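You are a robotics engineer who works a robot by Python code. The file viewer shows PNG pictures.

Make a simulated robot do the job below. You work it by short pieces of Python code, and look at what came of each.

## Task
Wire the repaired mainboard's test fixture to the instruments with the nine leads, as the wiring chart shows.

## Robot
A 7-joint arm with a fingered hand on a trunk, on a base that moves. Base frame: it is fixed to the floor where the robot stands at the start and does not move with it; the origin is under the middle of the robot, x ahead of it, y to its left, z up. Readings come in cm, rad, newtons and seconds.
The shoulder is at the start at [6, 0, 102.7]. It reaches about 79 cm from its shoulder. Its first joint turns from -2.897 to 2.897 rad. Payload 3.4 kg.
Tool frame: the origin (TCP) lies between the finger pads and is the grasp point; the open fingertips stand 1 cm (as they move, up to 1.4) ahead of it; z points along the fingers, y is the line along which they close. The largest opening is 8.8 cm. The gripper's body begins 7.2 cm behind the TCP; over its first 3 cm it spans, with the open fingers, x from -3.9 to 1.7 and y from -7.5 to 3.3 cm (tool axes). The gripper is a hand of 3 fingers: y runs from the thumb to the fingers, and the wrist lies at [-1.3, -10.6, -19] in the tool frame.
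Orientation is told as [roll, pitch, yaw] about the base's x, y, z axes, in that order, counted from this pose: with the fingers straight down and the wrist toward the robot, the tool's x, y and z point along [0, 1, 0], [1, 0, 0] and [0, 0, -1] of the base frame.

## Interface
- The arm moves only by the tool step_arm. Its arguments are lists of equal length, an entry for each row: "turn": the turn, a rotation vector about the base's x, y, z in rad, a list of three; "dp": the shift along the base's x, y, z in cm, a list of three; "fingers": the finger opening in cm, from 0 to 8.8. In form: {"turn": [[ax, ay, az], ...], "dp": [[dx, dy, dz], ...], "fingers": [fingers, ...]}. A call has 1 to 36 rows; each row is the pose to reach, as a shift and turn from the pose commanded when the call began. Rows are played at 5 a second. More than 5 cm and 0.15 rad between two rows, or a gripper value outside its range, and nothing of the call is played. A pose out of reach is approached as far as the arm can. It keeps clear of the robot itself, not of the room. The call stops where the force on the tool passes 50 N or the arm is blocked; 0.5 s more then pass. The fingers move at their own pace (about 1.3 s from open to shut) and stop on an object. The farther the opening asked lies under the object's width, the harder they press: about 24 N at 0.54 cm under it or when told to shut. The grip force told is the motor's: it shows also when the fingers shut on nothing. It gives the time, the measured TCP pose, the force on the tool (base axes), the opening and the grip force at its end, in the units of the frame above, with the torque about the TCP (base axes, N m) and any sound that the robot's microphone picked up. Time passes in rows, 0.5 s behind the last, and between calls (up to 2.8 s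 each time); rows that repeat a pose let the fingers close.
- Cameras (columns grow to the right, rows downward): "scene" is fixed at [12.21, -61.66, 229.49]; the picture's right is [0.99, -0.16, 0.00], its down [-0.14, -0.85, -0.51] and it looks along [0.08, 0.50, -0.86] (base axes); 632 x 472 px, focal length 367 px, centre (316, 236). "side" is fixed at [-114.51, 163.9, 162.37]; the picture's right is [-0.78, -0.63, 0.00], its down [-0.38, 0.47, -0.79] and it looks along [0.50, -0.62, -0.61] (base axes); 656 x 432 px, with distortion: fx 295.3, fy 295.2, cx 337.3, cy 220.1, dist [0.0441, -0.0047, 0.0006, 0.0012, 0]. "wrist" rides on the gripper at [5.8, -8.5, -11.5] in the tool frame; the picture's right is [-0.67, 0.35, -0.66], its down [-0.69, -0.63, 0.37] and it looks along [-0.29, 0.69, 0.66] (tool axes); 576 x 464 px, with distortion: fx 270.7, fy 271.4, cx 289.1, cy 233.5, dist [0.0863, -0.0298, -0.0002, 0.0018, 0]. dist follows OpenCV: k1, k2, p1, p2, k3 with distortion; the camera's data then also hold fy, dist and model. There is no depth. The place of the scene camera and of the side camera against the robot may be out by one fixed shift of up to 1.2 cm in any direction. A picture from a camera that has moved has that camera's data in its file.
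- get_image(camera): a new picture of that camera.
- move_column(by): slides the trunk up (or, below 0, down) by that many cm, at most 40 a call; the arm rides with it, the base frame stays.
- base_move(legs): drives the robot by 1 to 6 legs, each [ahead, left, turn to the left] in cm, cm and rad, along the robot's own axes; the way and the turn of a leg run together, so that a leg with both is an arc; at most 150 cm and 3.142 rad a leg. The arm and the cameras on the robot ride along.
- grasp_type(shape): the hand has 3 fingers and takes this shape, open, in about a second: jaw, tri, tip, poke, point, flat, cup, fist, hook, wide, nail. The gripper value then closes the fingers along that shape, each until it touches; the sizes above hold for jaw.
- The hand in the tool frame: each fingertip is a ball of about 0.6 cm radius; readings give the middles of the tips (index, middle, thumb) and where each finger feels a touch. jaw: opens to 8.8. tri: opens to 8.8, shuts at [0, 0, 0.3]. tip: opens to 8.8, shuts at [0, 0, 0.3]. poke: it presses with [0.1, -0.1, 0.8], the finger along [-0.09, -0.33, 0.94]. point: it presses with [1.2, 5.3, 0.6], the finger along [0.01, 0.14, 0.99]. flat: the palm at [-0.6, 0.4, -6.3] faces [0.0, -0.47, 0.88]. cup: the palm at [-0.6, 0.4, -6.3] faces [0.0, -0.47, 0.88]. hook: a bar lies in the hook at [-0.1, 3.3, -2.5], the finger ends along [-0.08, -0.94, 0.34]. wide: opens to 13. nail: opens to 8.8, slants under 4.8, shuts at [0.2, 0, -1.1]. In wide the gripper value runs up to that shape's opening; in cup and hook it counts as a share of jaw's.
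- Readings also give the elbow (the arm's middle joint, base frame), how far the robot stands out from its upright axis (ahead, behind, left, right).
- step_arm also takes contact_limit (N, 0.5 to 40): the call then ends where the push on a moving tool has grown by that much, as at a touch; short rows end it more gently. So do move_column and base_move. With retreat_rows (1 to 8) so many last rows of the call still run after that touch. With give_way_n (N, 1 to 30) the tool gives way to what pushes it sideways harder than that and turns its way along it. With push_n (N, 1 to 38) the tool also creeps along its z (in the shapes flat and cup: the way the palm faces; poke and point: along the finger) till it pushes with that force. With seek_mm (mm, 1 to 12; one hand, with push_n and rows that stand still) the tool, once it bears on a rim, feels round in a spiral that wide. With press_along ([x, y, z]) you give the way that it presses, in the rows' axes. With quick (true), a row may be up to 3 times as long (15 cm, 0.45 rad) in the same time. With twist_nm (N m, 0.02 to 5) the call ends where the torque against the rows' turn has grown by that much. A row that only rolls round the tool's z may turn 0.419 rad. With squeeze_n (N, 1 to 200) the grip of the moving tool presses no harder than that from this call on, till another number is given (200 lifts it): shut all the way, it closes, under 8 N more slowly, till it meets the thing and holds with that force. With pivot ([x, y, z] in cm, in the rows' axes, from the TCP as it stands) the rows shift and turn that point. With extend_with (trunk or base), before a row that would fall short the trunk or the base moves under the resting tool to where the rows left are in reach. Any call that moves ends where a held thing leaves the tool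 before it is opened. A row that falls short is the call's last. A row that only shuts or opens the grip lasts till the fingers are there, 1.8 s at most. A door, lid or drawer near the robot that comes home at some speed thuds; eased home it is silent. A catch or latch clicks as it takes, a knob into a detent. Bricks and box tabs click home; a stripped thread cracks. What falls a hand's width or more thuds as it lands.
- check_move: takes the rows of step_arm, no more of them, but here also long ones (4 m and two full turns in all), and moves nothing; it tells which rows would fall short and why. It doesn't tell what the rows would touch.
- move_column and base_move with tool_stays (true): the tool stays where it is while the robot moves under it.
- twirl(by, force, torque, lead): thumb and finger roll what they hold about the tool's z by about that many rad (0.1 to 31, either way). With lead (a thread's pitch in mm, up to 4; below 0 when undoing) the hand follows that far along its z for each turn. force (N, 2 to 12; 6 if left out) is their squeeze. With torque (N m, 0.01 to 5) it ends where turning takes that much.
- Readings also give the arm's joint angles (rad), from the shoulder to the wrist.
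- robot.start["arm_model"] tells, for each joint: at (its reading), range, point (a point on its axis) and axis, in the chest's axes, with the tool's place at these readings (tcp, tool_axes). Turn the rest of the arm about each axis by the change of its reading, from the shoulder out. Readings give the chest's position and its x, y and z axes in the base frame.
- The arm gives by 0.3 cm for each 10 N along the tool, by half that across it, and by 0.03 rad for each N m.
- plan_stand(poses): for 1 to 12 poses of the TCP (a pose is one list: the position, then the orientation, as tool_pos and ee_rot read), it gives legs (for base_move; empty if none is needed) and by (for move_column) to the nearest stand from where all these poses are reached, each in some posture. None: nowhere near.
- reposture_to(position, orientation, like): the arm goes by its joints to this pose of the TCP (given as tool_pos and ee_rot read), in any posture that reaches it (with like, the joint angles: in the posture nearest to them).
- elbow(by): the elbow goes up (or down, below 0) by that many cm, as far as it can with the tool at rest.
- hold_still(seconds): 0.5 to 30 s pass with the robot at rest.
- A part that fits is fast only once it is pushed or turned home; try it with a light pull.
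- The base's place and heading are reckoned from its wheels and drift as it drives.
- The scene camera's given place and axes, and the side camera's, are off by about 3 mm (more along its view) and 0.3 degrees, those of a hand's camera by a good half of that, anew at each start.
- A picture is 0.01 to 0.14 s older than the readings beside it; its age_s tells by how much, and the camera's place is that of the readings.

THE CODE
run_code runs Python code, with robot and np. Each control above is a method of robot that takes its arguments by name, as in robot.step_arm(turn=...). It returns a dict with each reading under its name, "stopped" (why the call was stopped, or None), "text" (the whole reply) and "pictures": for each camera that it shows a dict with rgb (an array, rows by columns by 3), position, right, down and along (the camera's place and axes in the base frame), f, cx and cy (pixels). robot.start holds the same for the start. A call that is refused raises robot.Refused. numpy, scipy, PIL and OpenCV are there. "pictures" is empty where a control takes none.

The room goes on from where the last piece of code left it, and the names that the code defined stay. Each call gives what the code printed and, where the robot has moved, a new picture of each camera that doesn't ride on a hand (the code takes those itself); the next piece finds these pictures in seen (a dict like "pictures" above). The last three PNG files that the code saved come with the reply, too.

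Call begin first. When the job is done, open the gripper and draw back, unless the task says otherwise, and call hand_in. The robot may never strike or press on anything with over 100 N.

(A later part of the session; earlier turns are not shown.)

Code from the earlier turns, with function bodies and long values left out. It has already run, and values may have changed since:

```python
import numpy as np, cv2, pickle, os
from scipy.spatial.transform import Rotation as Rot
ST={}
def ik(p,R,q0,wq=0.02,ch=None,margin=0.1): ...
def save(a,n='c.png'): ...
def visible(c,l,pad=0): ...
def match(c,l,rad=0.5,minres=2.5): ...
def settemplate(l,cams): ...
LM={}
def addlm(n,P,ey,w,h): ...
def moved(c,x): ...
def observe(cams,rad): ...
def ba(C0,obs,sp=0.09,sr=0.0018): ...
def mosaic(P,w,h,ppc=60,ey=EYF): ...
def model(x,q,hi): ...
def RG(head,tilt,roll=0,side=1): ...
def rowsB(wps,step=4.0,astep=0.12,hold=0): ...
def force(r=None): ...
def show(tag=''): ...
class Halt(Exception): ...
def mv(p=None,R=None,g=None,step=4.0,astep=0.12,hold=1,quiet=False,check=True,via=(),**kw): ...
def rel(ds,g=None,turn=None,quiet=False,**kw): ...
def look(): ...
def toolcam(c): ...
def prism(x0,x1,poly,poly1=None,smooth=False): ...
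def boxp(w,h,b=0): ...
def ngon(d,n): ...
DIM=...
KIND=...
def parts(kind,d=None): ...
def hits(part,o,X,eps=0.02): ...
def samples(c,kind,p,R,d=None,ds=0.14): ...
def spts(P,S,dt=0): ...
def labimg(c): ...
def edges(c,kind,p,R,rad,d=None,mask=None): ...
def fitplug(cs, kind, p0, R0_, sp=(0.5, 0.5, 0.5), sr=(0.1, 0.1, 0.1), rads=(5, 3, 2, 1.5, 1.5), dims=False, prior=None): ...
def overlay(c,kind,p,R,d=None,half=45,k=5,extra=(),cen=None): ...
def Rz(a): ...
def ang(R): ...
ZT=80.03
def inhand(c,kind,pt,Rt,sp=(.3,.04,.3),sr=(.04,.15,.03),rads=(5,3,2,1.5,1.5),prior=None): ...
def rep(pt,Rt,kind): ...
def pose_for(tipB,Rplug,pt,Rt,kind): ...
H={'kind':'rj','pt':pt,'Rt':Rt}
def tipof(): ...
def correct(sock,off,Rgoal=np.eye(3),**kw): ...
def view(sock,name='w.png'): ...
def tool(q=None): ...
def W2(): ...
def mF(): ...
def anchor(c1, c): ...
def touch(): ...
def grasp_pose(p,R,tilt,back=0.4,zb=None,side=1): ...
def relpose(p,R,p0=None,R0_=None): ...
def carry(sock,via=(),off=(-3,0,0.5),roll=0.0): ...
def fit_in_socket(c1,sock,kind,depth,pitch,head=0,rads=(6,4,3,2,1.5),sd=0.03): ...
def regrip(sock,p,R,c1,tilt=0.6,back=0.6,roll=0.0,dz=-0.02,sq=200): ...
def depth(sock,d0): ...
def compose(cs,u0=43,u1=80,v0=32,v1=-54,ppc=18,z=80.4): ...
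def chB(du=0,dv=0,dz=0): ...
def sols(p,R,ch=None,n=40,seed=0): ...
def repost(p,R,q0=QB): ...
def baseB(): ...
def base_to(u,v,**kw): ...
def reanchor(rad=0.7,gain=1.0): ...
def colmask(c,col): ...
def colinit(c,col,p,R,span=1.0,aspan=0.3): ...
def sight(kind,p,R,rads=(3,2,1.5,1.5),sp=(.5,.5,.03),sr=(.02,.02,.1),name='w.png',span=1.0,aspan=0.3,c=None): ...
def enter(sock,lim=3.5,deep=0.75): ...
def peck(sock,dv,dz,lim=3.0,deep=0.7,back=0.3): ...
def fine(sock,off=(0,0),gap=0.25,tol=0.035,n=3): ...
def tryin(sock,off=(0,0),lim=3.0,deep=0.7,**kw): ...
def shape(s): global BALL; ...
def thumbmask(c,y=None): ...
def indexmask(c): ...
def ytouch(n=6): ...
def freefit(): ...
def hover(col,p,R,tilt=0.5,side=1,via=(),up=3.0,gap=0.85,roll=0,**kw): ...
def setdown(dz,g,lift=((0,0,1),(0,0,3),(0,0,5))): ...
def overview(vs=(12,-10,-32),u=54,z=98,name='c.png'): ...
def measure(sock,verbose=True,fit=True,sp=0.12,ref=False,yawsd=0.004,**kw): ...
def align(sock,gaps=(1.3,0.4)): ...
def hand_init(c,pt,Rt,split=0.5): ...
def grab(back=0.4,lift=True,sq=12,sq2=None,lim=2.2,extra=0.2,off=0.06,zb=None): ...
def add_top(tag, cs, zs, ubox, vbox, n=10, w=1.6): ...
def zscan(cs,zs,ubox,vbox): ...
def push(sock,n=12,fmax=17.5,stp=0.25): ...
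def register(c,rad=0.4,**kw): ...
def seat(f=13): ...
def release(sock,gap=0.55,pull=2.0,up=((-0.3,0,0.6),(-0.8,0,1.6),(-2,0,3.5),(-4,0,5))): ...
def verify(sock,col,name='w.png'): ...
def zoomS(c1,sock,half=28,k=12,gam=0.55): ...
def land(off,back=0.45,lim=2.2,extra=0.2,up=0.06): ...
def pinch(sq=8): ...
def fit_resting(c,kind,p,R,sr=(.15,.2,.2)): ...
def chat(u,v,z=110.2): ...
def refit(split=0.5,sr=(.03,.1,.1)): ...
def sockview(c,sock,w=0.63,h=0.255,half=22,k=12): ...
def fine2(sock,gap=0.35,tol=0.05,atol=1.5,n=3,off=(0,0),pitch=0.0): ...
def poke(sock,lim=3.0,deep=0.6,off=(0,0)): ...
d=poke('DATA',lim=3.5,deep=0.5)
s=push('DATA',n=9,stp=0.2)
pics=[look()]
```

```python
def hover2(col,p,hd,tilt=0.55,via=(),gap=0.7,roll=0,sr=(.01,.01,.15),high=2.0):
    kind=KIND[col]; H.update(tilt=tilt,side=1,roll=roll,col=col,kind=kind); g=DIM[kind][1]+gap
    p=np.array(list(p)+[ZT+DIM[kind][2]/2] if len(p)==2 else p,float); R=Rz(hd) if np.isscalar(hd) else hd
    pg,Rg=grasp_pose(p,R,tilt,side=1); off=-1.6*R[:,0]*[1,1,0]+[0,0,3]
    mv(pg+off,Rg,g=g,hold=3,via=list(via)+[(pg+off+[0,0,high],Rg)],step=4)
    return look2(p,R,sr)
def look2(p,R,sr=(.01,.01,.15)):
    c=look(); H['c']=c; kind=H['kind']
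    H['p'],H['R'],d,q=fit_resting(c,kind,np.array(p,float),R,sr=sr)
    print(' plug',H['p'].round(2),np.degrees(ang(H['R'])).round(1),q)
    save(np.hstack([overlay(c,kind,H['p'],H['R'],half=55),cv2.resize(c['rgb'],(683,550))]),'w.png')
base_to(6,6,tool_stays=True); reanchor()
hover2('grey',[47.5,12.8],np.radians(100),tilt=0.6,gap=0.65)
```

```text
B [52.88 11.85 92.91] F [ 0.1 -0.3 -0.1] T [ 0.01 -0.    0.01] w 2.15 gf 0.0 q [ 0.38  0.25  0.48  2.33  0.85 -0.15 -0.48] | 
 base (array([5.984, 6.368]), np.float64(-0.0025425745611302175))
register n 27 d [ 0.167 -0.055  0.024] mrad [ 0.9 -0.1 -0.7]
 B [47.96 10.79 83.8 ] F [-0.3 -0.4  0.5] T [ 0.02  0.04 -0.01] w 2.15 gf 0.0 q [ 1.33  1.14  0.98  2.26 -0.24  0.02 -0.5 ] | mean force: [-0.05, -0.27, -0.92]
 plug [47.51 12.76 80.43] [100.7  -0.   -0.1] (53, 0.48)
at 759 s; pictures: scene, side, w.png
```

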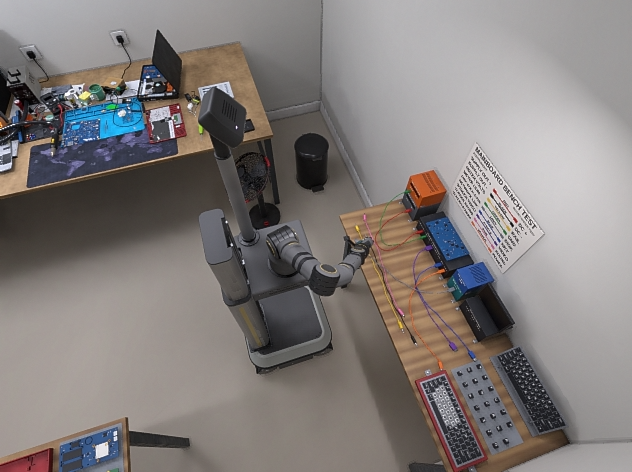

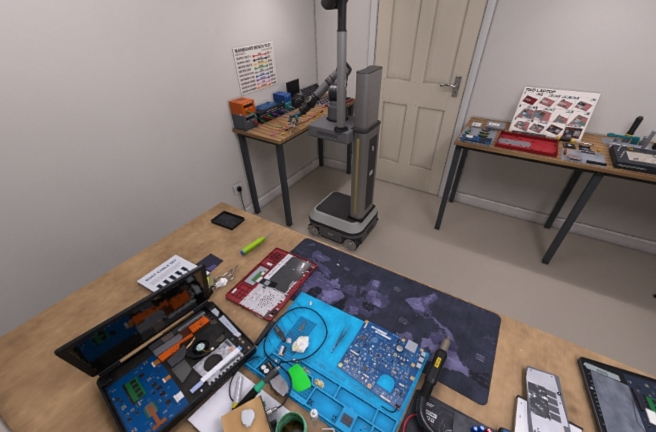

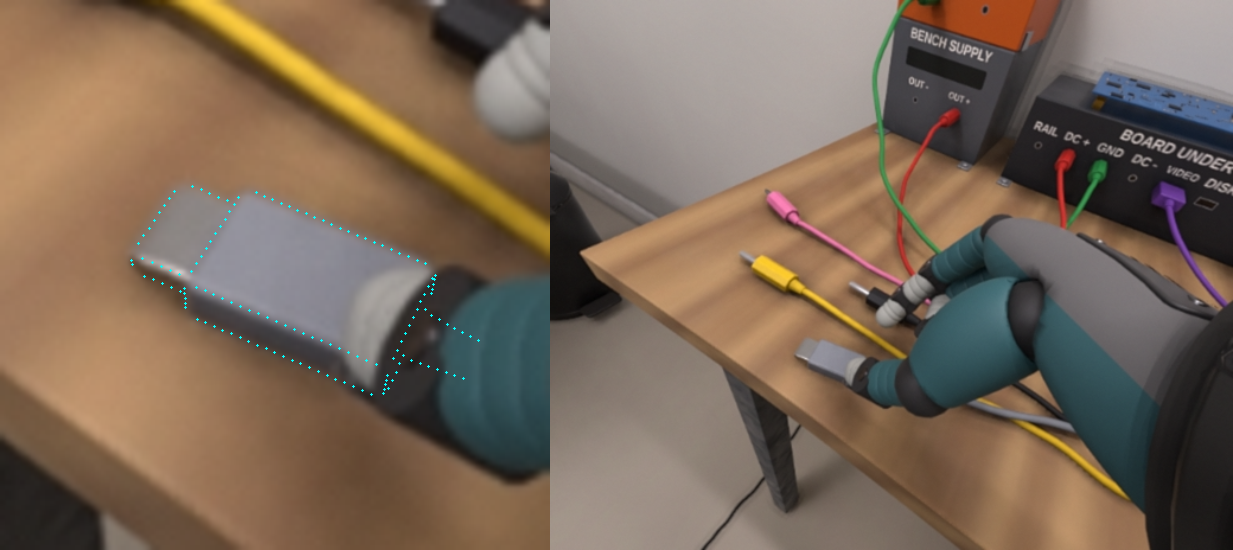

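```python
grab(back=0.65,sq=15,sq2=200,lim=3.0,off=0.0,extra=0.25)
a=cv2.imread('w.png')
carry('DISK',via=[([50,11,88],RG(1.55,0.6)),([57,7,89],RG(1.1,0.6)),([64,0,88.5],RG(0.5,0.58)),([69,-4.5,87],RG(0.1,0.56))],off=(-2.8,0,0.6))
refit(0.4)
measure('DISK',ref=True,yawsd=0.02,sp=0.2); view('DISK','v.png')
```

```text
B [47.51 11.87 80.9 ] F [0.4 1.1 2.3] T [ 0.01 -0.04 -0.01] w 2.14 gf 0.1 q [ 1.28  1.24  0.91  2.22 -0.28 -0.03 -0.54] | touch: [[-0.47, 1.83, 1.05], -, [-0.39, -1.92, 0.98]] ; stopped in row 11: the force on the tool changed by as much as was asked; the commanded pose now lies on the row's line, as far along as the tool got
 B [47.52 11.84 80.87] F [ 0.3 -0.2  0.7] T [-0.01  0.03 -0.02] w 1.26 gf 6.9 q [ 1.28  1.24  0.91  2.22 -0.28 -0.03 -0.54] | mean force: [0.08, -0.04, 1.69] ; touch: [[-0.01, 0.85, 0.32], -, [-0.04, -0.93, 0.26]]
 in tool [ 0.432 -0.041  0.847] axis [ 0.825 -0.011  0.565] | bench tip [46.899 14.853 80.421] head/pitch/roll deg [101.   -0.1  -0. ]
(38, 0.41) touch [-0.04   0.017] [[0.0, 1.04, 0.27], [-0.78, -0.32, -4.52], [0.11, -1.29, 0.32]]
 B [47.78 11.91 84.02] F [-0.5  0.2  0. ] T [-0.01  0.   -0.02] w 1.2 gf 11.0 q [ 1.32  1.14  0.98  2.27 -0.23 -0.   -0.5 ] | mean force: [-0.03, -0.15, -0.05] ; touch: [[0.02, 0.78, 0.37], -, [0.03, -0.73, 0.26]]
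 in tool [ 0.385 -0.015  0.99 ] axis [ 0.815 -0.035  0.578] | bench tip [47.126 14.951 83.395] head/pitch/roll deg [102.4   0.7  -0.1]
(71, 0.42) touch [-0.008  0.005] [[0.0, 1.04, 0.27], [-0.66, -0.2, -4.97], [0.07, -1.24, 0.2]]
 B [71.32 -4.97 85.63] F [-0.1  0.   0.3] T [-0.03  0.   -0.01] w 1.2 gf 11.0 q [ 0.45  1.16  0.66  1.38  1.27 -1.03 -0.23] | mean force: [0.79, -0.43, 0.13] ; touch: [[0.02, 0.87, 0.32], -, [0.07, -0.8, 0.1]]
 in tool [ 0.377 -0.006  0.95 ] axis [ 0.837 -0.034  0.547] | bench tip [74.41  -4.984 85.139] head/pitch/roll deg [ 0.2 -1.8 -0.6]
(75, 0.22) touch [ 0.007 -0.007] [[0.0, 1.04, 0.27], [-0.66, -0.2, -4.97], [0.07, -1.24, 0.2]]
 tip [-2.98  0.1   0.6 ] hpr [ 0.4 -2.1 -0.6] (73, 0.2) lm 22 d [-0.09  0.15 -0.11] pt [ 0.38 -0.01  0.95] ax [ 0.839 -0.036  0.544] w 1.2 gf 11.0
at 772 s; pictures: scene, side, w.png, v.png
```

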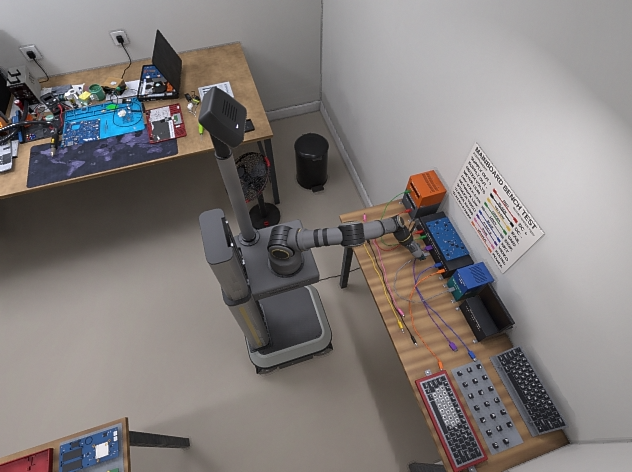

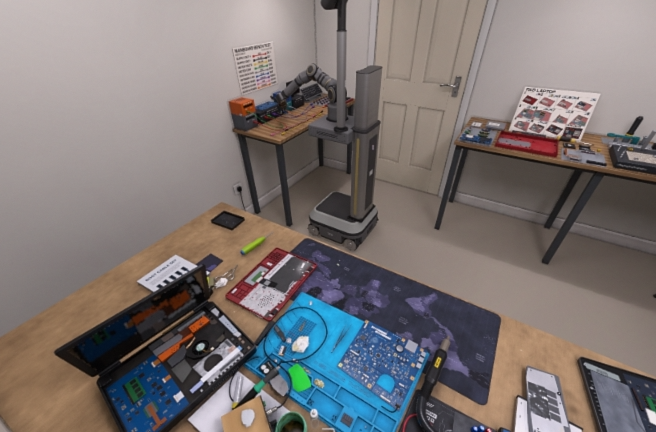

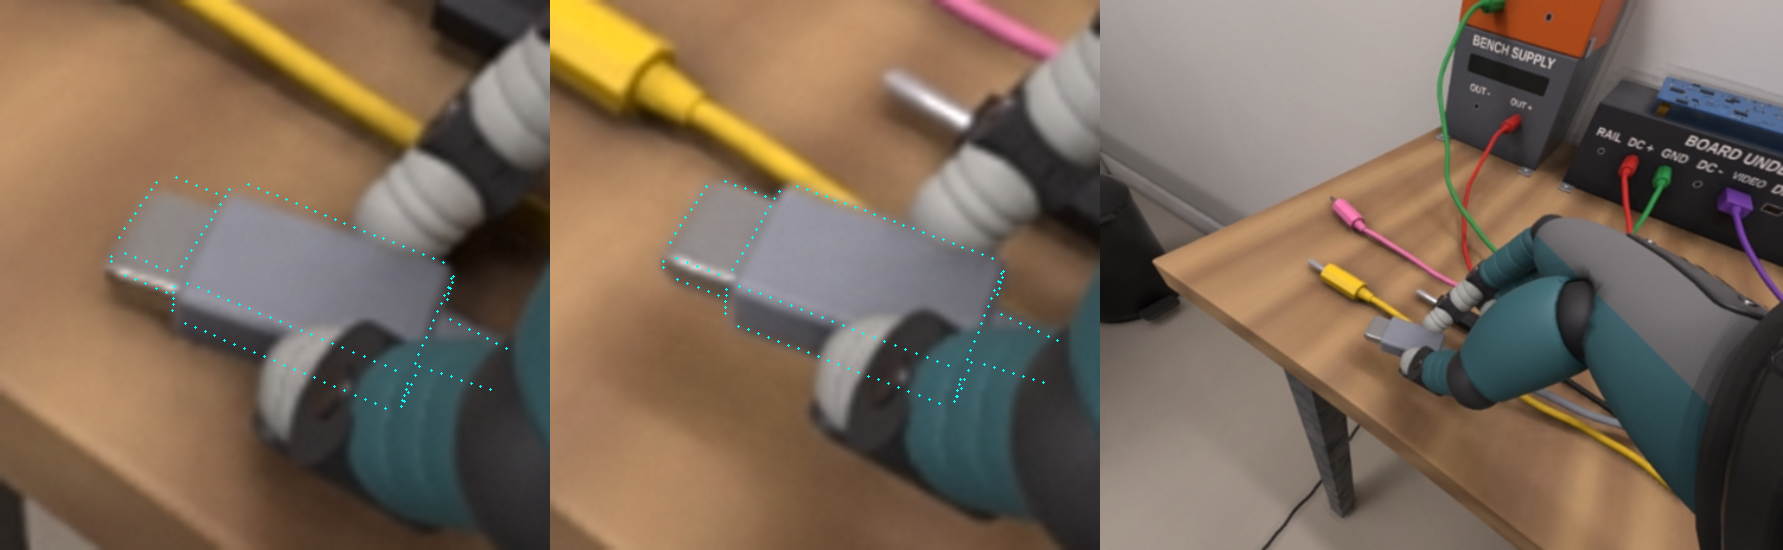

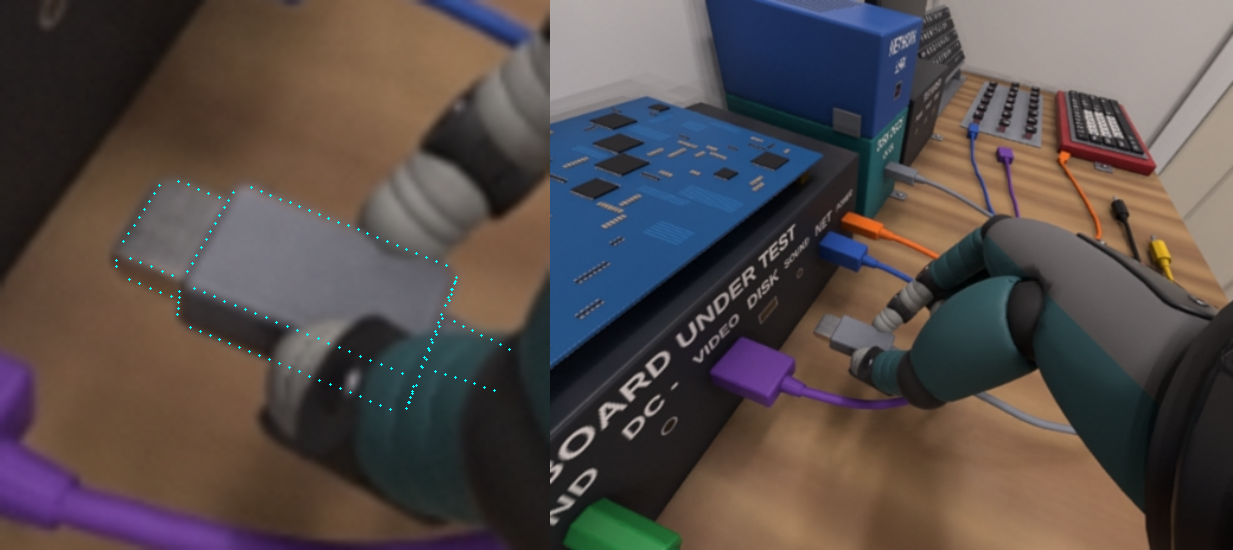

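```python
correct('DISK',[-1.2,0,0],Rot.from_euler('y',0.01).as_matrix(),contact_limit=3); measure('DISK')
fine2('DISK',gap=0.42,pitch=0.5)
d=poke('DISK',lim=3.5,deep=0.5); print(d,mF().round(1))
```

```text
tip [-1.12 -0.05 -0.  ] hpr [-0.1 -0.   0.1] (72, 0.24) lm 20 d [-0.12  0.12 -0.02] pt [ 0.38 -0.01  0.95] ax [ 0.84  -0.036  0.542] w 1.19 gf 10.6
 tip [-0.51 -0.   -0.07] hpr [-0.1 -0.1  0.1] (69, 0.23) lm 18 d [-0.14  0.08 -0.12] pt [0.37 0.   0.97] ax [ 0.841 -0.036  0.539] w 1.19 gf 11.0
 tip [-0.38  0.   -0.  ] hpr [-0.1 -0.2  0. ] (70, 0.22) lm 18 d [-0.03  0.15 -0.13] pt [0.37 0.   0.96] ax [ 0.842 -0.036  0.538] w 1.19 gf 10.8
 B [74.53 -5.05 85.2 ] F [-2.5 -0.6 -0.8] T [-0.02 -0.02  0.01] w 1.07 gf 21.7 q [ 0.38  1.28  0.68  1.1   1.36 -1.04 -0.44] | touch: [[0.02, 0.76, 0.32], -, [0.13, -0.81, 0.26]] ; stopped in row 9: the force on the tool changed by as much as was asked; the commanded pose now lies on the row's line, as far along as the tool got
 tip [ 0.15 -0.03  0.04] hpr [-0.2  1.1 -0.1] (51, 0.26) lm 17 d [-0.05  0.13 -0.05] pt [ 0.29 -0.    0.93] ax [ 0.83  -0.036  0.557] w 1.07 gf 21.7
0.15356990237410173 [-2.5 -0.6 -0.8]
at 777 s; pictures: scene, side, w.png, z.png
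```

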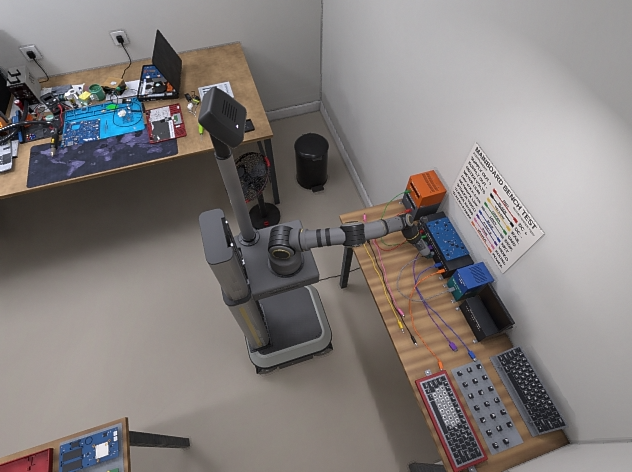

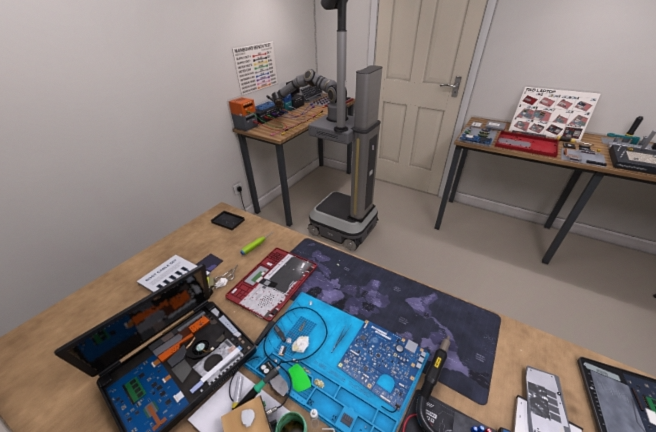

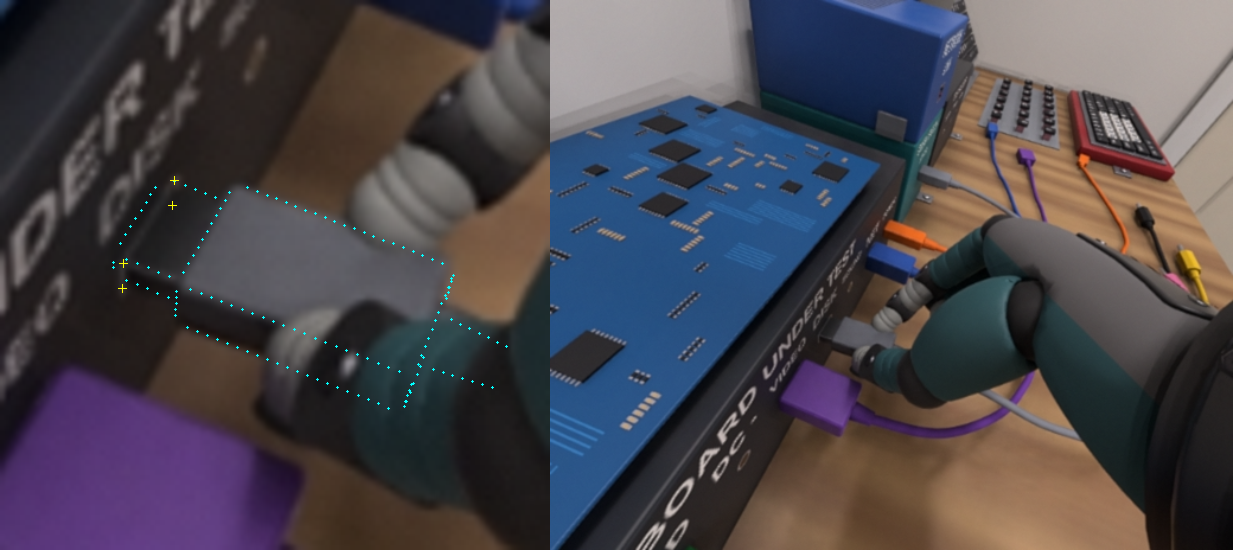

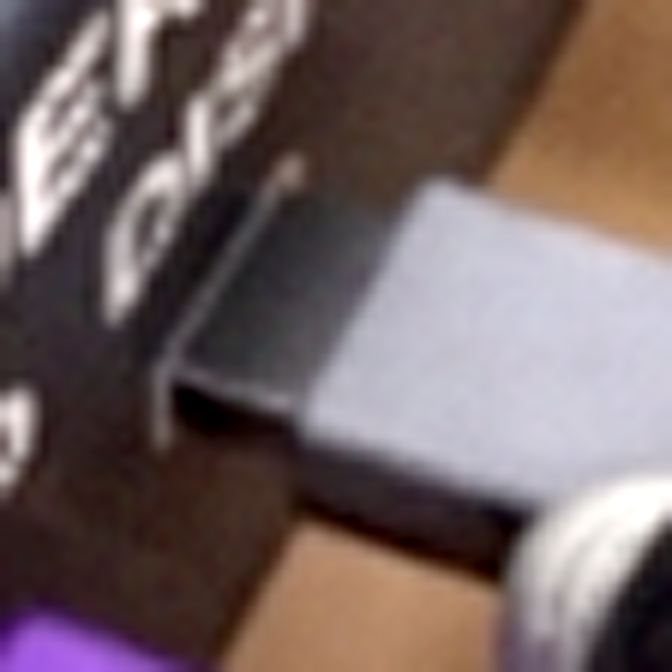

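```python
rel([[0.1,0,-0.04],[0.2,0,-0.08],[0.2,0,-0.08]],quiet=True)
s=push('DISK',n=8,stp=0.22)
```

```text
F [-7.6 -0.6  1.3] [[0.01, 0.82, 0.3], None, [-0.05, -0.75, 0.23]] []  tip [ 0.26 -0.05  0.03] hpr [-0.1  1.9 -0.1] (51, 0.38) lm 17 d [-0.06 -0.   -0.04] pt [0.17 0.01 0.87] ax [ 0.821 -0.037  0.57 ] w 1.04 gf 23.5
 F [-9.9 -1.   1.3] [[-0.02, 0.85, 0.29], None, [0.04, -0.75, 0.14]] []  tip [ 0.32 -0.07 -0.01] hpr [-0.1  2.7 -0.1] (52, 0.45) lm 17 d [-0.08 -0.   -0.05] pt [0.13 0.01 0.84] ax [ 0.814 -0.037  0.58 ] w 1.04 gf 24.2
 F [-11.6  -0.8   1.9] [[-0.03, 0.82, 0.3], None, [-0.07, -0.81, 0.31]] []  tip [ 0.43 -0.1  -0.01] hpr [-0.1  3.4 -0.2] (46, 0.47) lm 15 d [-0.1   0.13 -0.03] pt [0.06 0.01 0.81] ax [ 0.807 -0.037  0.59 ] w 1.04 gf 23.7
 F [-10.1  -0.7   1.6] [[-0.02, 0.73, 0.32], None, [-0.02, -0.76, 0.2]] ['heard: snap']  tip [ 0.7  -0.05 -0.01] hpr [-0.1  3.5 -0.1] (48, 0.38) lm 15 d [-0.1   0.09 -0.05] pt [0.09 0.   0.79] ax [ 0.806 -0.037  0.59 ] w 1.03 gf 24.1
 F [-11.1  -0.    0.9] [[-0.02, 0.73, 0.3], None, [-0.02, -0.79, 0.2]] []  tip [ 0.78 -0.04  0.01] hpr [-0.1  4.3 -0.2] (48, 0.29) lm 15 d [-0.06  0.03 -0.12] pt [ 0.11 -0.01  0.79] ax [ 0.798 -0.037  0.602] w 1.04 gf 24.2
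at 782 s; pictures: scene, side, w.png
```

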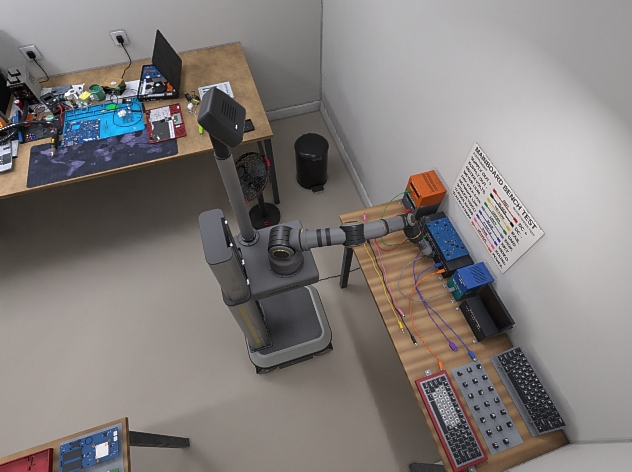

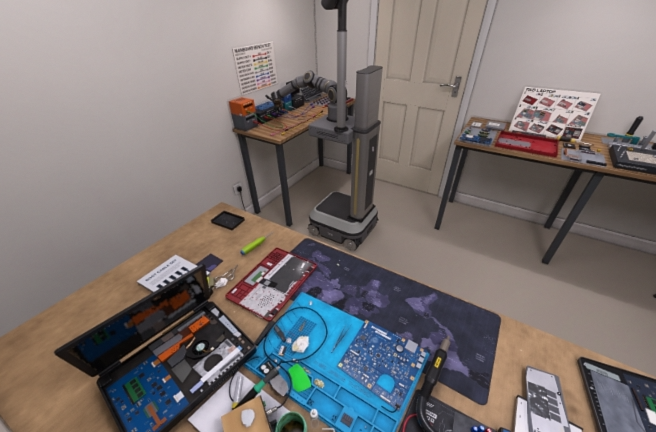

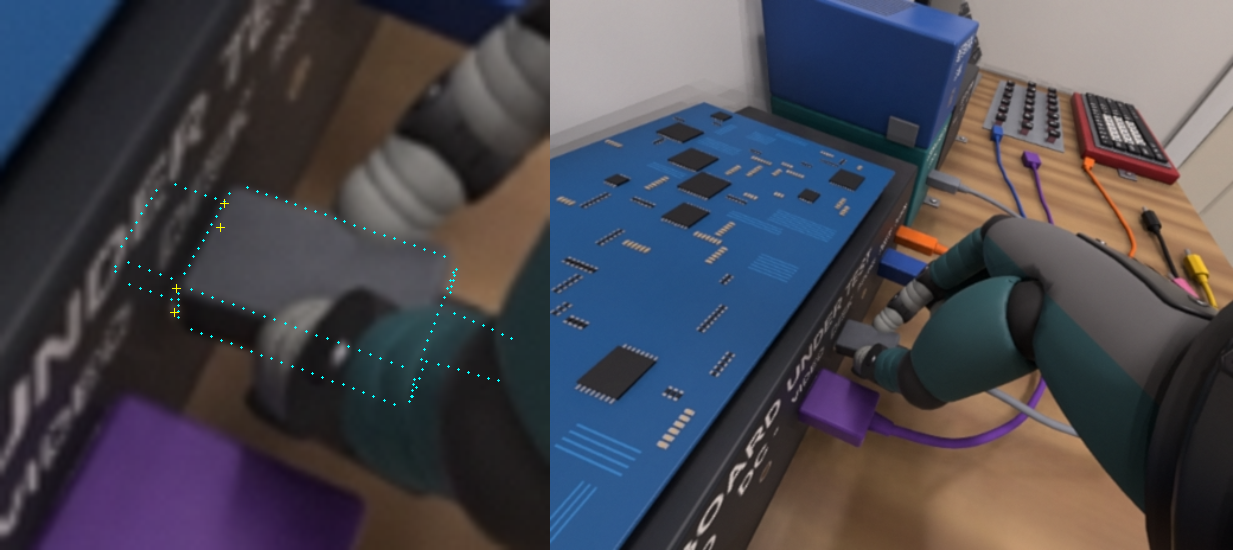

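```python
def release2(sock,gap=0.25,shift=0.0,pull=2.0):
    k=H['kind']
    for i in range(8):
        f=mF()[0]
        if f>pull: break
        rel([[-np.clip((pull+0.6-f)*0.035,0.06,0.35),0,0]]*3,quiet=True)
    print(' pull test',mF().round(1),ST['r'].get('heard'))
    rel([[0.12,0,0],[0.25,0,0],[0.25,0,0]],quiet=True)
    rel([[0,shift*.3,0],[-0.08,shift,0.05],[-0.08,shift,0.1],[-0.08,shift,0.1]],g=DIM[k][1]+gap)
    rel([(-0.1,0,0.3),(-0.3,0,0.7),(-0.8,0,1.6),(-2,0,3.5),(-4,0,5)],contact_limit=6)
    LM['s_'+sock]['off']=True
seat(12.5); release2('DISK',gap=0.25,shift=-0.12); verify('DISK','grey','v.png')
```

```text
seat [-14.    1.2   1.3]
 pull test [ 3.9  0.9 -2. ] None
 B [75.11 -5.18 85.23] F [-0.3 -0.3  0.4] T [ 0.01 -0.02 -0.02] w 1.76 gf 0.0 q [ 0.37  1.29  0.68  1.06  1.38 -1.03 -0.46] | touch: [-, -, [-0.02, -2.22, 0.41]]
 B [71.08 -5.19 90.37] F [ 0.5 -0.2 -0.6] T [-0.01 -0.01  0.01] w 1.83 gf 0.0 q [ 0.49  1.04  0.72  1.41  1.4  -1.06 -0.37] | 
register n 21 d [-0.14   0.129 -0.113] mrad [ 1.3 -0.8  1.2]
 gap to the front 0.03 (100, 0.54)
at 793 s; pictures: scene, side, v.png
```

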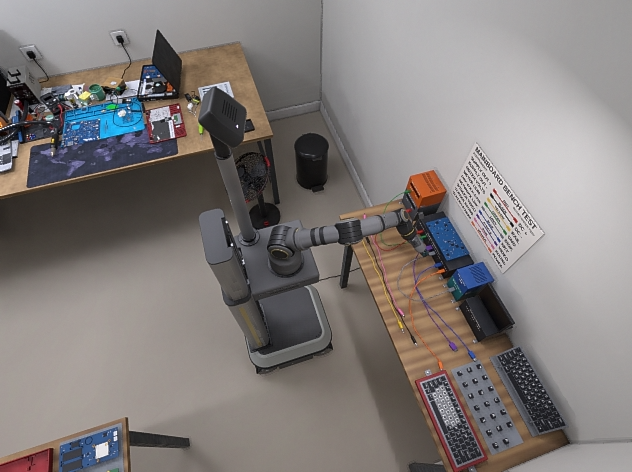

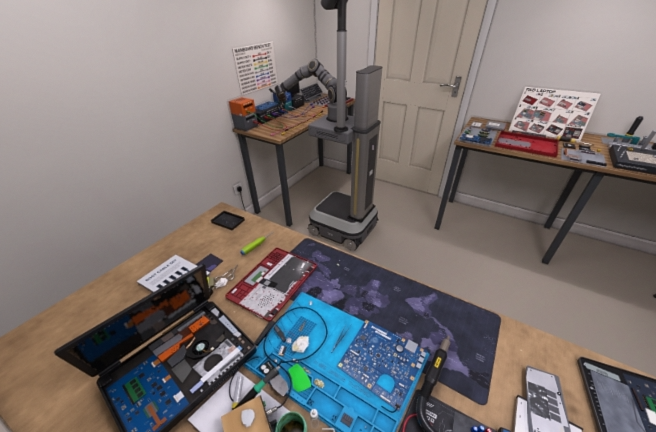

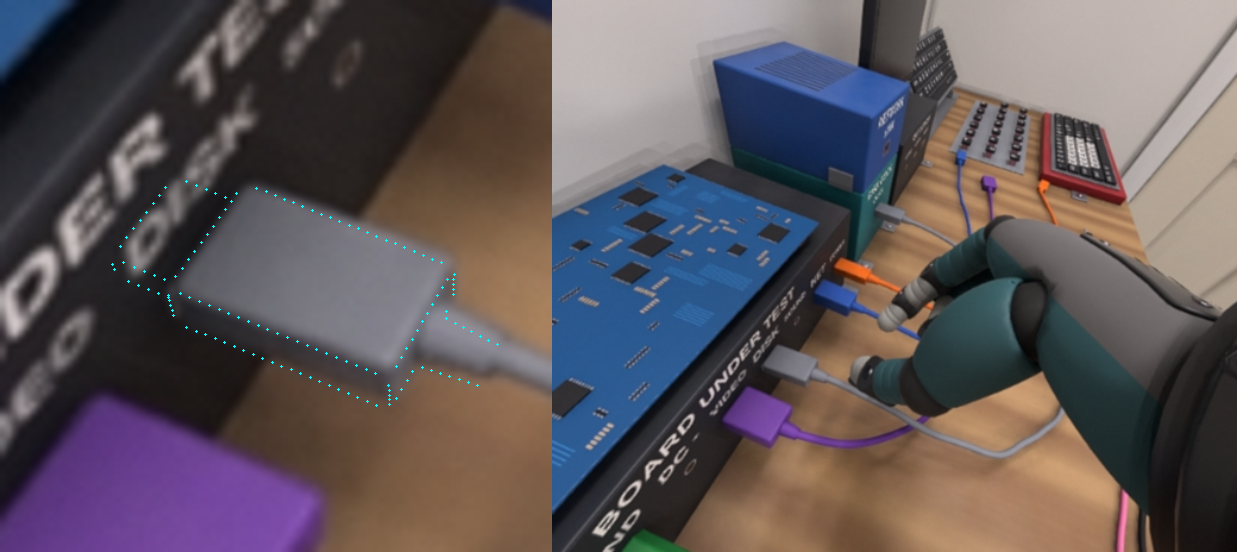

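```python
mv([58,-4,97],RG(0.3,0.3),via=[([67,-5,95],RG(0,0.5))],hold=1)
base_to(15,-14)
print(tool()[0].round(1)); reanchor(1.0); reanchor()
pics=[]
for p_,hd,t in(([62,-20,97],0.6,0.15),([62,-32,96],0.6,0.15),([62,-44,95],0.7,0.15),([56,-50,94],0.9,0.15)):
    try:
        mv(p_,RG(hd,t),hold=2); pics.append(look())
    except Exception as e: print(p_,e)
save(compose(pics,v0=5,v1=-60,ppc=23),'top.png'); save(pics[-1]['rgb'],'w.png')
```

```text
B [57.96 -4.1  96.95] F [-0.2  0.  -0.5] T [ 0.03 -0.02  0.04] w 1.84 gf 0.0 q [ 0.91  0.51  0.98  2.02  1.68 -0.89 -0.8 ] | 
 B [ 66.9  -23.89  97.07] F [-0.5 -0.  -0.4] T [-0.    0.04  0.04] w 1.84 gf 0.1 q [ 0.91  0.52  0.98  2.02  1.68 -0.89 -0.81] | 
 base (array([ 15.15 , -13.556]), np.float64(-0.004932649894337698))
[ 66.9 -23.9  97.1]
register n 18 d [-0.156 -0.083 -0.001] mrad [ 1.3 -0.1 -1.8]
register n 18 d [-0.  0. -0.] mrad [ 1.3 -0.2 -0.7]
 B [ 61.97 -20.15  96.94] F [-0.3 -0.6  0.1] T [-0.   -0.01  0.01] w 1.84 gf 0.1 q [ 1.04  0.33  1.12  2.21  1.78 -0.75 -1.09] | mean force: [-0.68, 0.48, -0.14]
 B [ 62.11 -31.75  96.03] F [-0.3  0.6  0. ] T [ 0.01  0.02 -0.02] w 1.84 gf 0.1 q [ 1.25  0.42  1.    2.12  1.7  -0.57 -1.32] | mean force: [0.04, 0.06, -0.07]
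 B [ 61.89 -44.07  95.03] F [ 0.2 -0.1  0.8] T [-0.01  0.05 -0.01] w 1.84 gf 0.0 q [ 1.44  0.66  0.93  1.86  1.81 -0.44 -1.88] | mean force: [0.77, -0.15, 0.03]
 B [ 56.02 -50.15  93.96] F [ 0.4 -0.7 -0.3] T [-0.02  0.    0.01] w 1.84 gf 0.1 q [ 1.8   0.9   1.14  1.81  1.99 -0.44 -2.57] | mean force: [0.4, -0.39, 0.62]
at 802 s; pictures: scene, side, top.png, w.png
```

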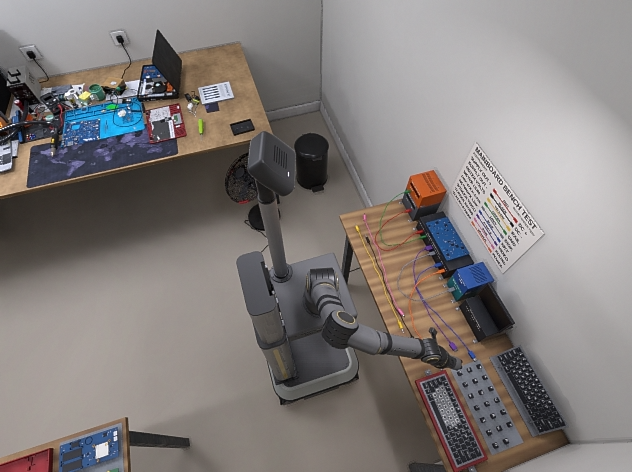

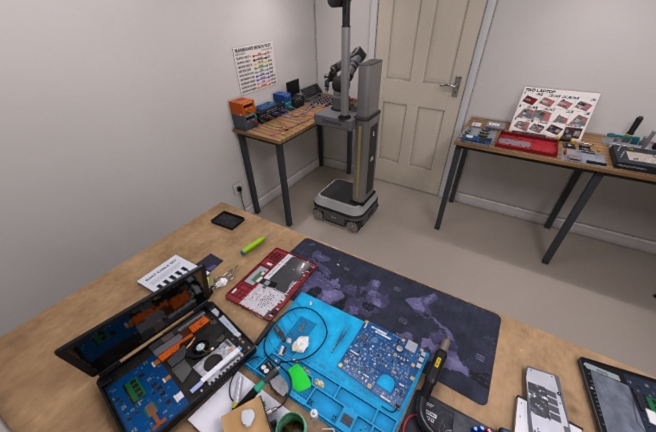

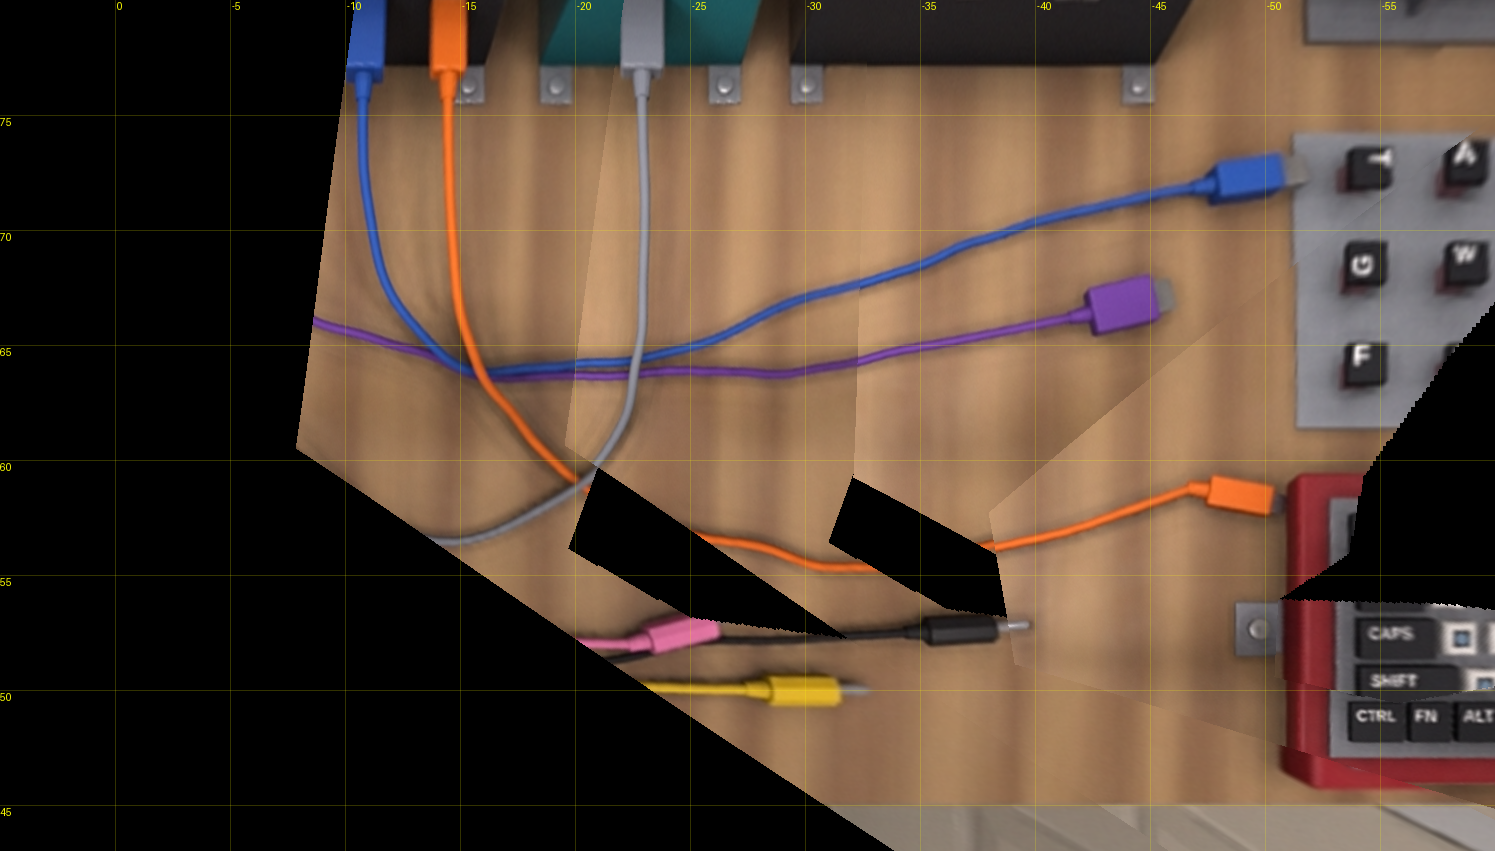

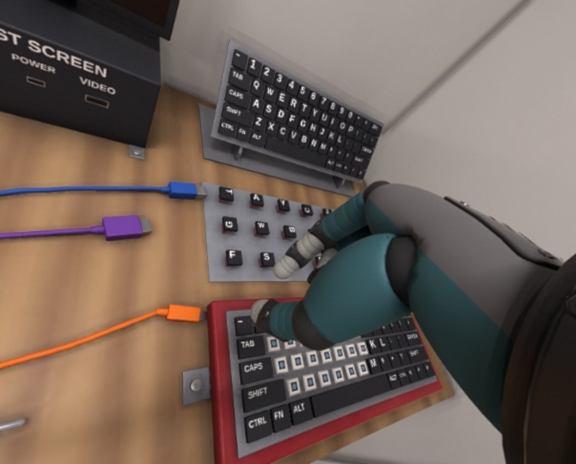

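```python
pb=np.array([72.2,-49.2,80.6]); 
for hd,pp in((-83,pb),(-35,np.array([71.5,-42,80.6]))):
    pg,Rg=grasp_pose(pp,Rz(np.radians(hd)),0.3,side=-1); print(pg.round(1),Rg.round(2).tolist())
    print(' cam',(pg+Rg@[5.8,-8.5,-11.5]).round(1),'wrist',(pg+Rg@[-1.3,-10.6,-19]).round(1),'knuckle',(pg+Rg@[0,5.5,-6]).round(1))
    for b in((15,-14),(19,-22),(19,-32)):
        for q0 in (np.array(ST['r']['joint angles']),np.array([1.3,1.06,0.98,2.2,-1.3,0.0,0.5])):
            q,e,pts=ik(pg,Rg,q0,ch=chat(*b)); print('   ',b,q.round(2),round(e,2))
```

```text
[ 72.2 -48.7  80.9] [[-0.12, 0.99, 0.04], [0.95, 0.12, -0.29], [-0.3, -0.0, -0.96]]
 cam [ 62.7 -40.9  90.2] wrist [ 61.1 -45.7  99.5] knuckle [ 77.4 -46.3  86.7]
    (15, -14) [ 1.24  1.61  1.27  1.09  1.57 -0.58 -2.9 ] 12.92
    (15, -14) [ 1.18  1.44  0.99  1.12 -1.26  0.42 -0.35] 0.0
    (19, -22) [ 1.29  1.27  0.95  1.62  1.21 -0.38 -2.66] 0.0
    (19, -22) [ 1.21  1.18  0.83  1.62 -1.92  0.29  0.58] 0.0
    (19, -32) [ 1.25  1.32  1.07  1.85  0.88 -0.65 -2.29] 0.0
    (19, -32) [ 0.25  0.82 -0.12  1.85 -0.48 -0.26 -0.02] 0.0
[ 71.1 -41.7  80.9] [[-0.78, 0.57, 0.24], [0.55, 0.82, -0.17], [-0.3, 0.0, -0.96]]
 cam [ 58.9 -43.5  90.2] wrist [ 61.5 -47.9  99.5] knuckle [ 72.8 -36.2  86.7]
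    (15, -14) [ 0.82  1.81  2.08  0.23  1.75 -1.23 -2.9 ] 48.18
    (15, -14) [ 1.23  1.71  1.4   0.97 -0.96  0.94 -1.58] 0.0
    (19, -22) [ 1.39  1.96  1.71  1.4   1.59 -1.05 -2.9 ] 33.2
    (19, -22) [ 1.44  1.6   1.28  1.54 -1.1   0.69 -1.25] 0.0
    (19, -32) [ 1.38  1.72  1.38  1.75  1.57 -0.73 -2.9 ] 23.2
    (19, -32) [ 1.32  1.42  1.14  1.8  -1.27  0.44 -0.81] 0.0
at 802 s; pictures: none, as the robot has not moved
```

```python
mv([54,-50,104],RG(0.9,0.1),hold=1)
base_to(17,-24,tool_stays=True)
pg,Rg=grasp_pose(pb,Rz(np.radians(-83)),0.2,side=-1)
repost([56,-48,104],Rg,np.array([1.3,0.8,0.9,2.0,-1.4,0.4,0.2]))
```

```text
B [ 54.05 -49.87 103.87] F [-0.2  0.  -0.5] T [ 0.01 -0.    0.  ] w 1.84 gf 0.0 q [ 2.    0.79  1.44  1.79  2.16 -0.68 -2.71] | 
 B [ 53.84 -49.8  103.96] F [ 0.2 -0.2 -0.8] T [-0.02 -0.01  0.03] w 1.84 gf 0.0 q [ 2.36  0.59  1.79  2.2   2.18 -0.56 -2.46] | 
 base (array([ 17.135, -24.02 ]), np.float64(-0.00046818707342027865))
repost q [ 2.14  1.    1.79  2.12 -1.1   0.78 -0.13] 0.0
 B [ 55.91 -47.98 103.97] F [-0.  -0.7  0.1] T [ 0.01 -0.03  0.02] w 1.84 gf 0.0 q [ 2.15  0.97  1.78  2.12 -1.06  0.76 -0.15] |
at 810 s; pictures: scene, side
```

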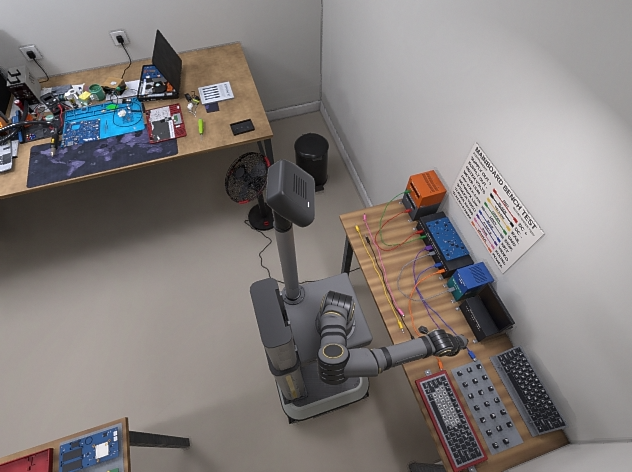

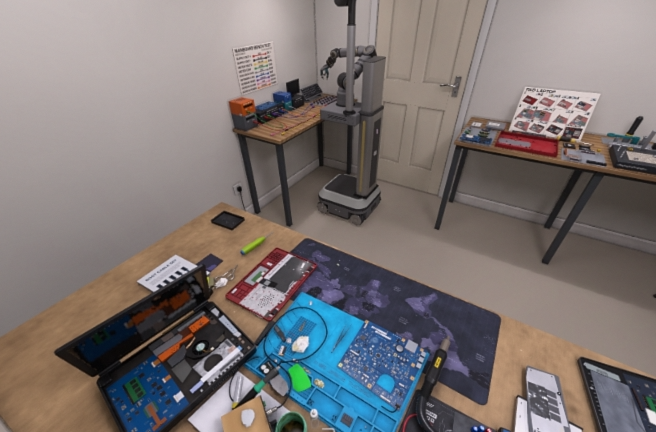

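```python
mv([66,-48,93],Rg,hold=2); reanchor(1.0); c1=reanchor()
hover('blue',[72.2,-49.2],np.radians(-83),tilt=0.2,side=-1,up=3.6,gap=0.8)
print(H['p'],np.degrees(ang(H['R'])))
```

```text
B [ 66.12 -47.87  93.07] F [-0.5  0.5 -0.3] T [ 0.05  0.   -0.02] w 1.84 gf 0.1 q [ 1.56  0.98  1.24  1.88 -1.35  0.49  0.12] | mean force: [0.95, -0.4, -0.66]
register n 11 d [ 0.034 -0.229  0.004] mrad [ 1.  -1.1  2.1]
register n 11 d [ 0.006 -0.006 -0.003] mrad [ 1.2 -1.2  1.3]
 B [ 72.43 -51.91  84.49] F [0.  0.2 0.3] T [ 0.01 -0.01 -0.03] w 2.12 gf 0.1 q [ 1.28  1.29  1.07  1.46 -1.42  0.47 -0.01] | mean force: [0.21, -0.27, -0.21]
 plug [ 71.92 -49.13  80.59] hpr [-81.3   0.2   0.6] (125, 0.34)
[ 71.922 -49.129  80.593] [-81.258   0.183   0.622]
at 812 s; pictures: scene, side, w.png
```

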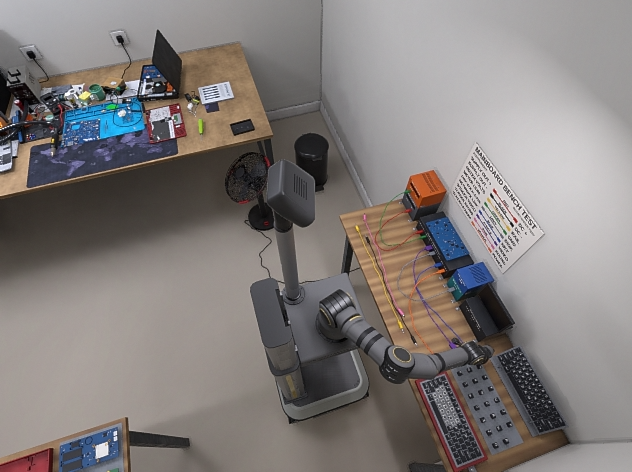

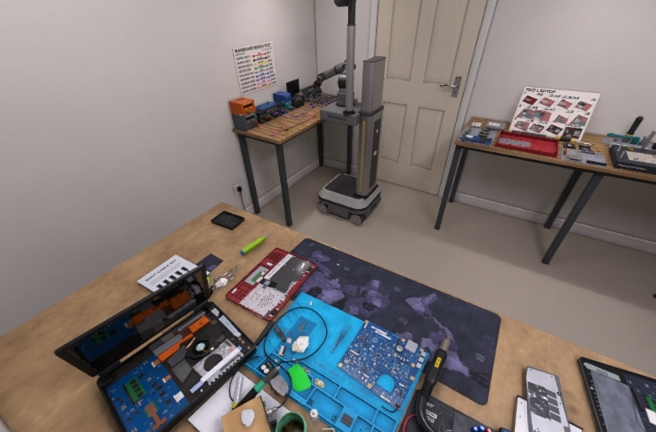

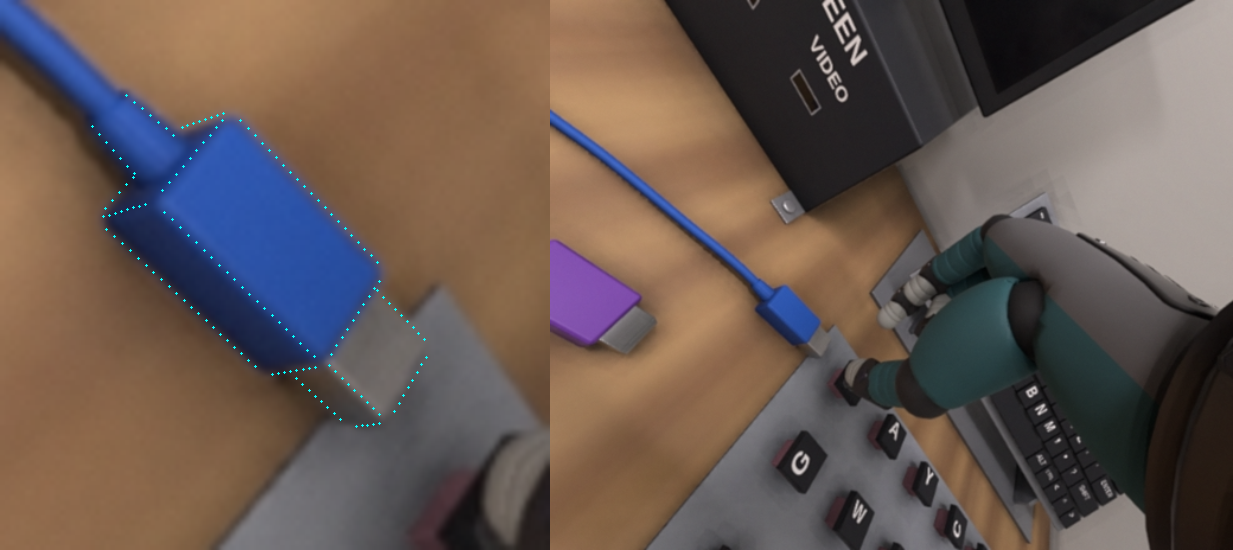

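```python
grab(back=0.5,sq=15,sq2=30)
p0,R0_=tool()
Rn=Rz(np.radians(52))@R0_
mv([71.3,-41.5,p0[2]-1.2],Rn,via=[([71.3,-45.5,p0[2]],Rz(np.radians(15))@R0_)],step=2,astep=0.08,hold=2)
a=look()['rgb']
setdown(tool()[0][2]-81.0,2.3,lift=((0,0,1),(0,0,3),(0,0,5),(0,0,5)))
save(np.hstack([a,look()['rgb']]),'w.png')
```

```text
B [ 71.87 -48.52  81.03] F [-0.9  0.4  0.9] T [ 0.06  0.01 -0.02] w 2.24 gf 0.1 q [ 1.23  1.29  0.97  1.54 -1.59  0.37  0.2 ] | touch: [[0.22, 1.86, 0.95], -, [0.32, -2.0, 1.01]] ; stopped in row 11: the force on the tool changed by as much as was asked; the commanded pose now lies on the row's line, as far along as the tool got
 B [ 71.96 -48.56  81.14] F [-0.3 -0.9  0.6] T [-0.04  0.02 -0.01] w 0.91 gf 14.7 q [ 1.23  1.29  0.97  1.54 -1.58  0.37  0.19] | mean force: [0.03, -0.03, 0.38] ; touch: [[0.2, 0.68, 0.32], -, [0.56, -0.85, 0.21]]
 B [ 72.05 -48.48  84.13] F [ 0.2  0.1 -0.2] T [-0.   -0.01 -0.01] w 0.82 gf 23.9 q [ 1.26  1.23  1.02  1.57 -1.5   0.41  0.14] | mean force: [-0.59, 0.21, 0.13] ; touch: [[0.07, 0.78, 0.34], -, [0.03, -0.69, 0.11]]
 B [ 71.27 -41.55  82.77] F [ 0.8 -0.1 -0.3] T [-0.    0.04  0.02] w 0.78 gf 24.1 q [ 1.29  1.62  1.39  1.36 -1.04  0.92 -1.29] | mean force: [-0.23, -0.43, -0.48] ; touch: [[0.15, 0.71, 0.22], -, [0.01, -0.79, 0.18]]
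 B [ 71.28 -41.53  81.13] F [ 0.  -0.4 -0.1] T [ 0.01 -0.04  0.03] w 0.78 gf 23.4 q [ 1.28  1.65  1.36  1.34 -1.04  0.9  -1.31] | touch: [[-0.02, 0.68, 0.32], -, [-0.21, -0.76, 0.27]]
at 829 s; pictures: scene, side, w.png
```

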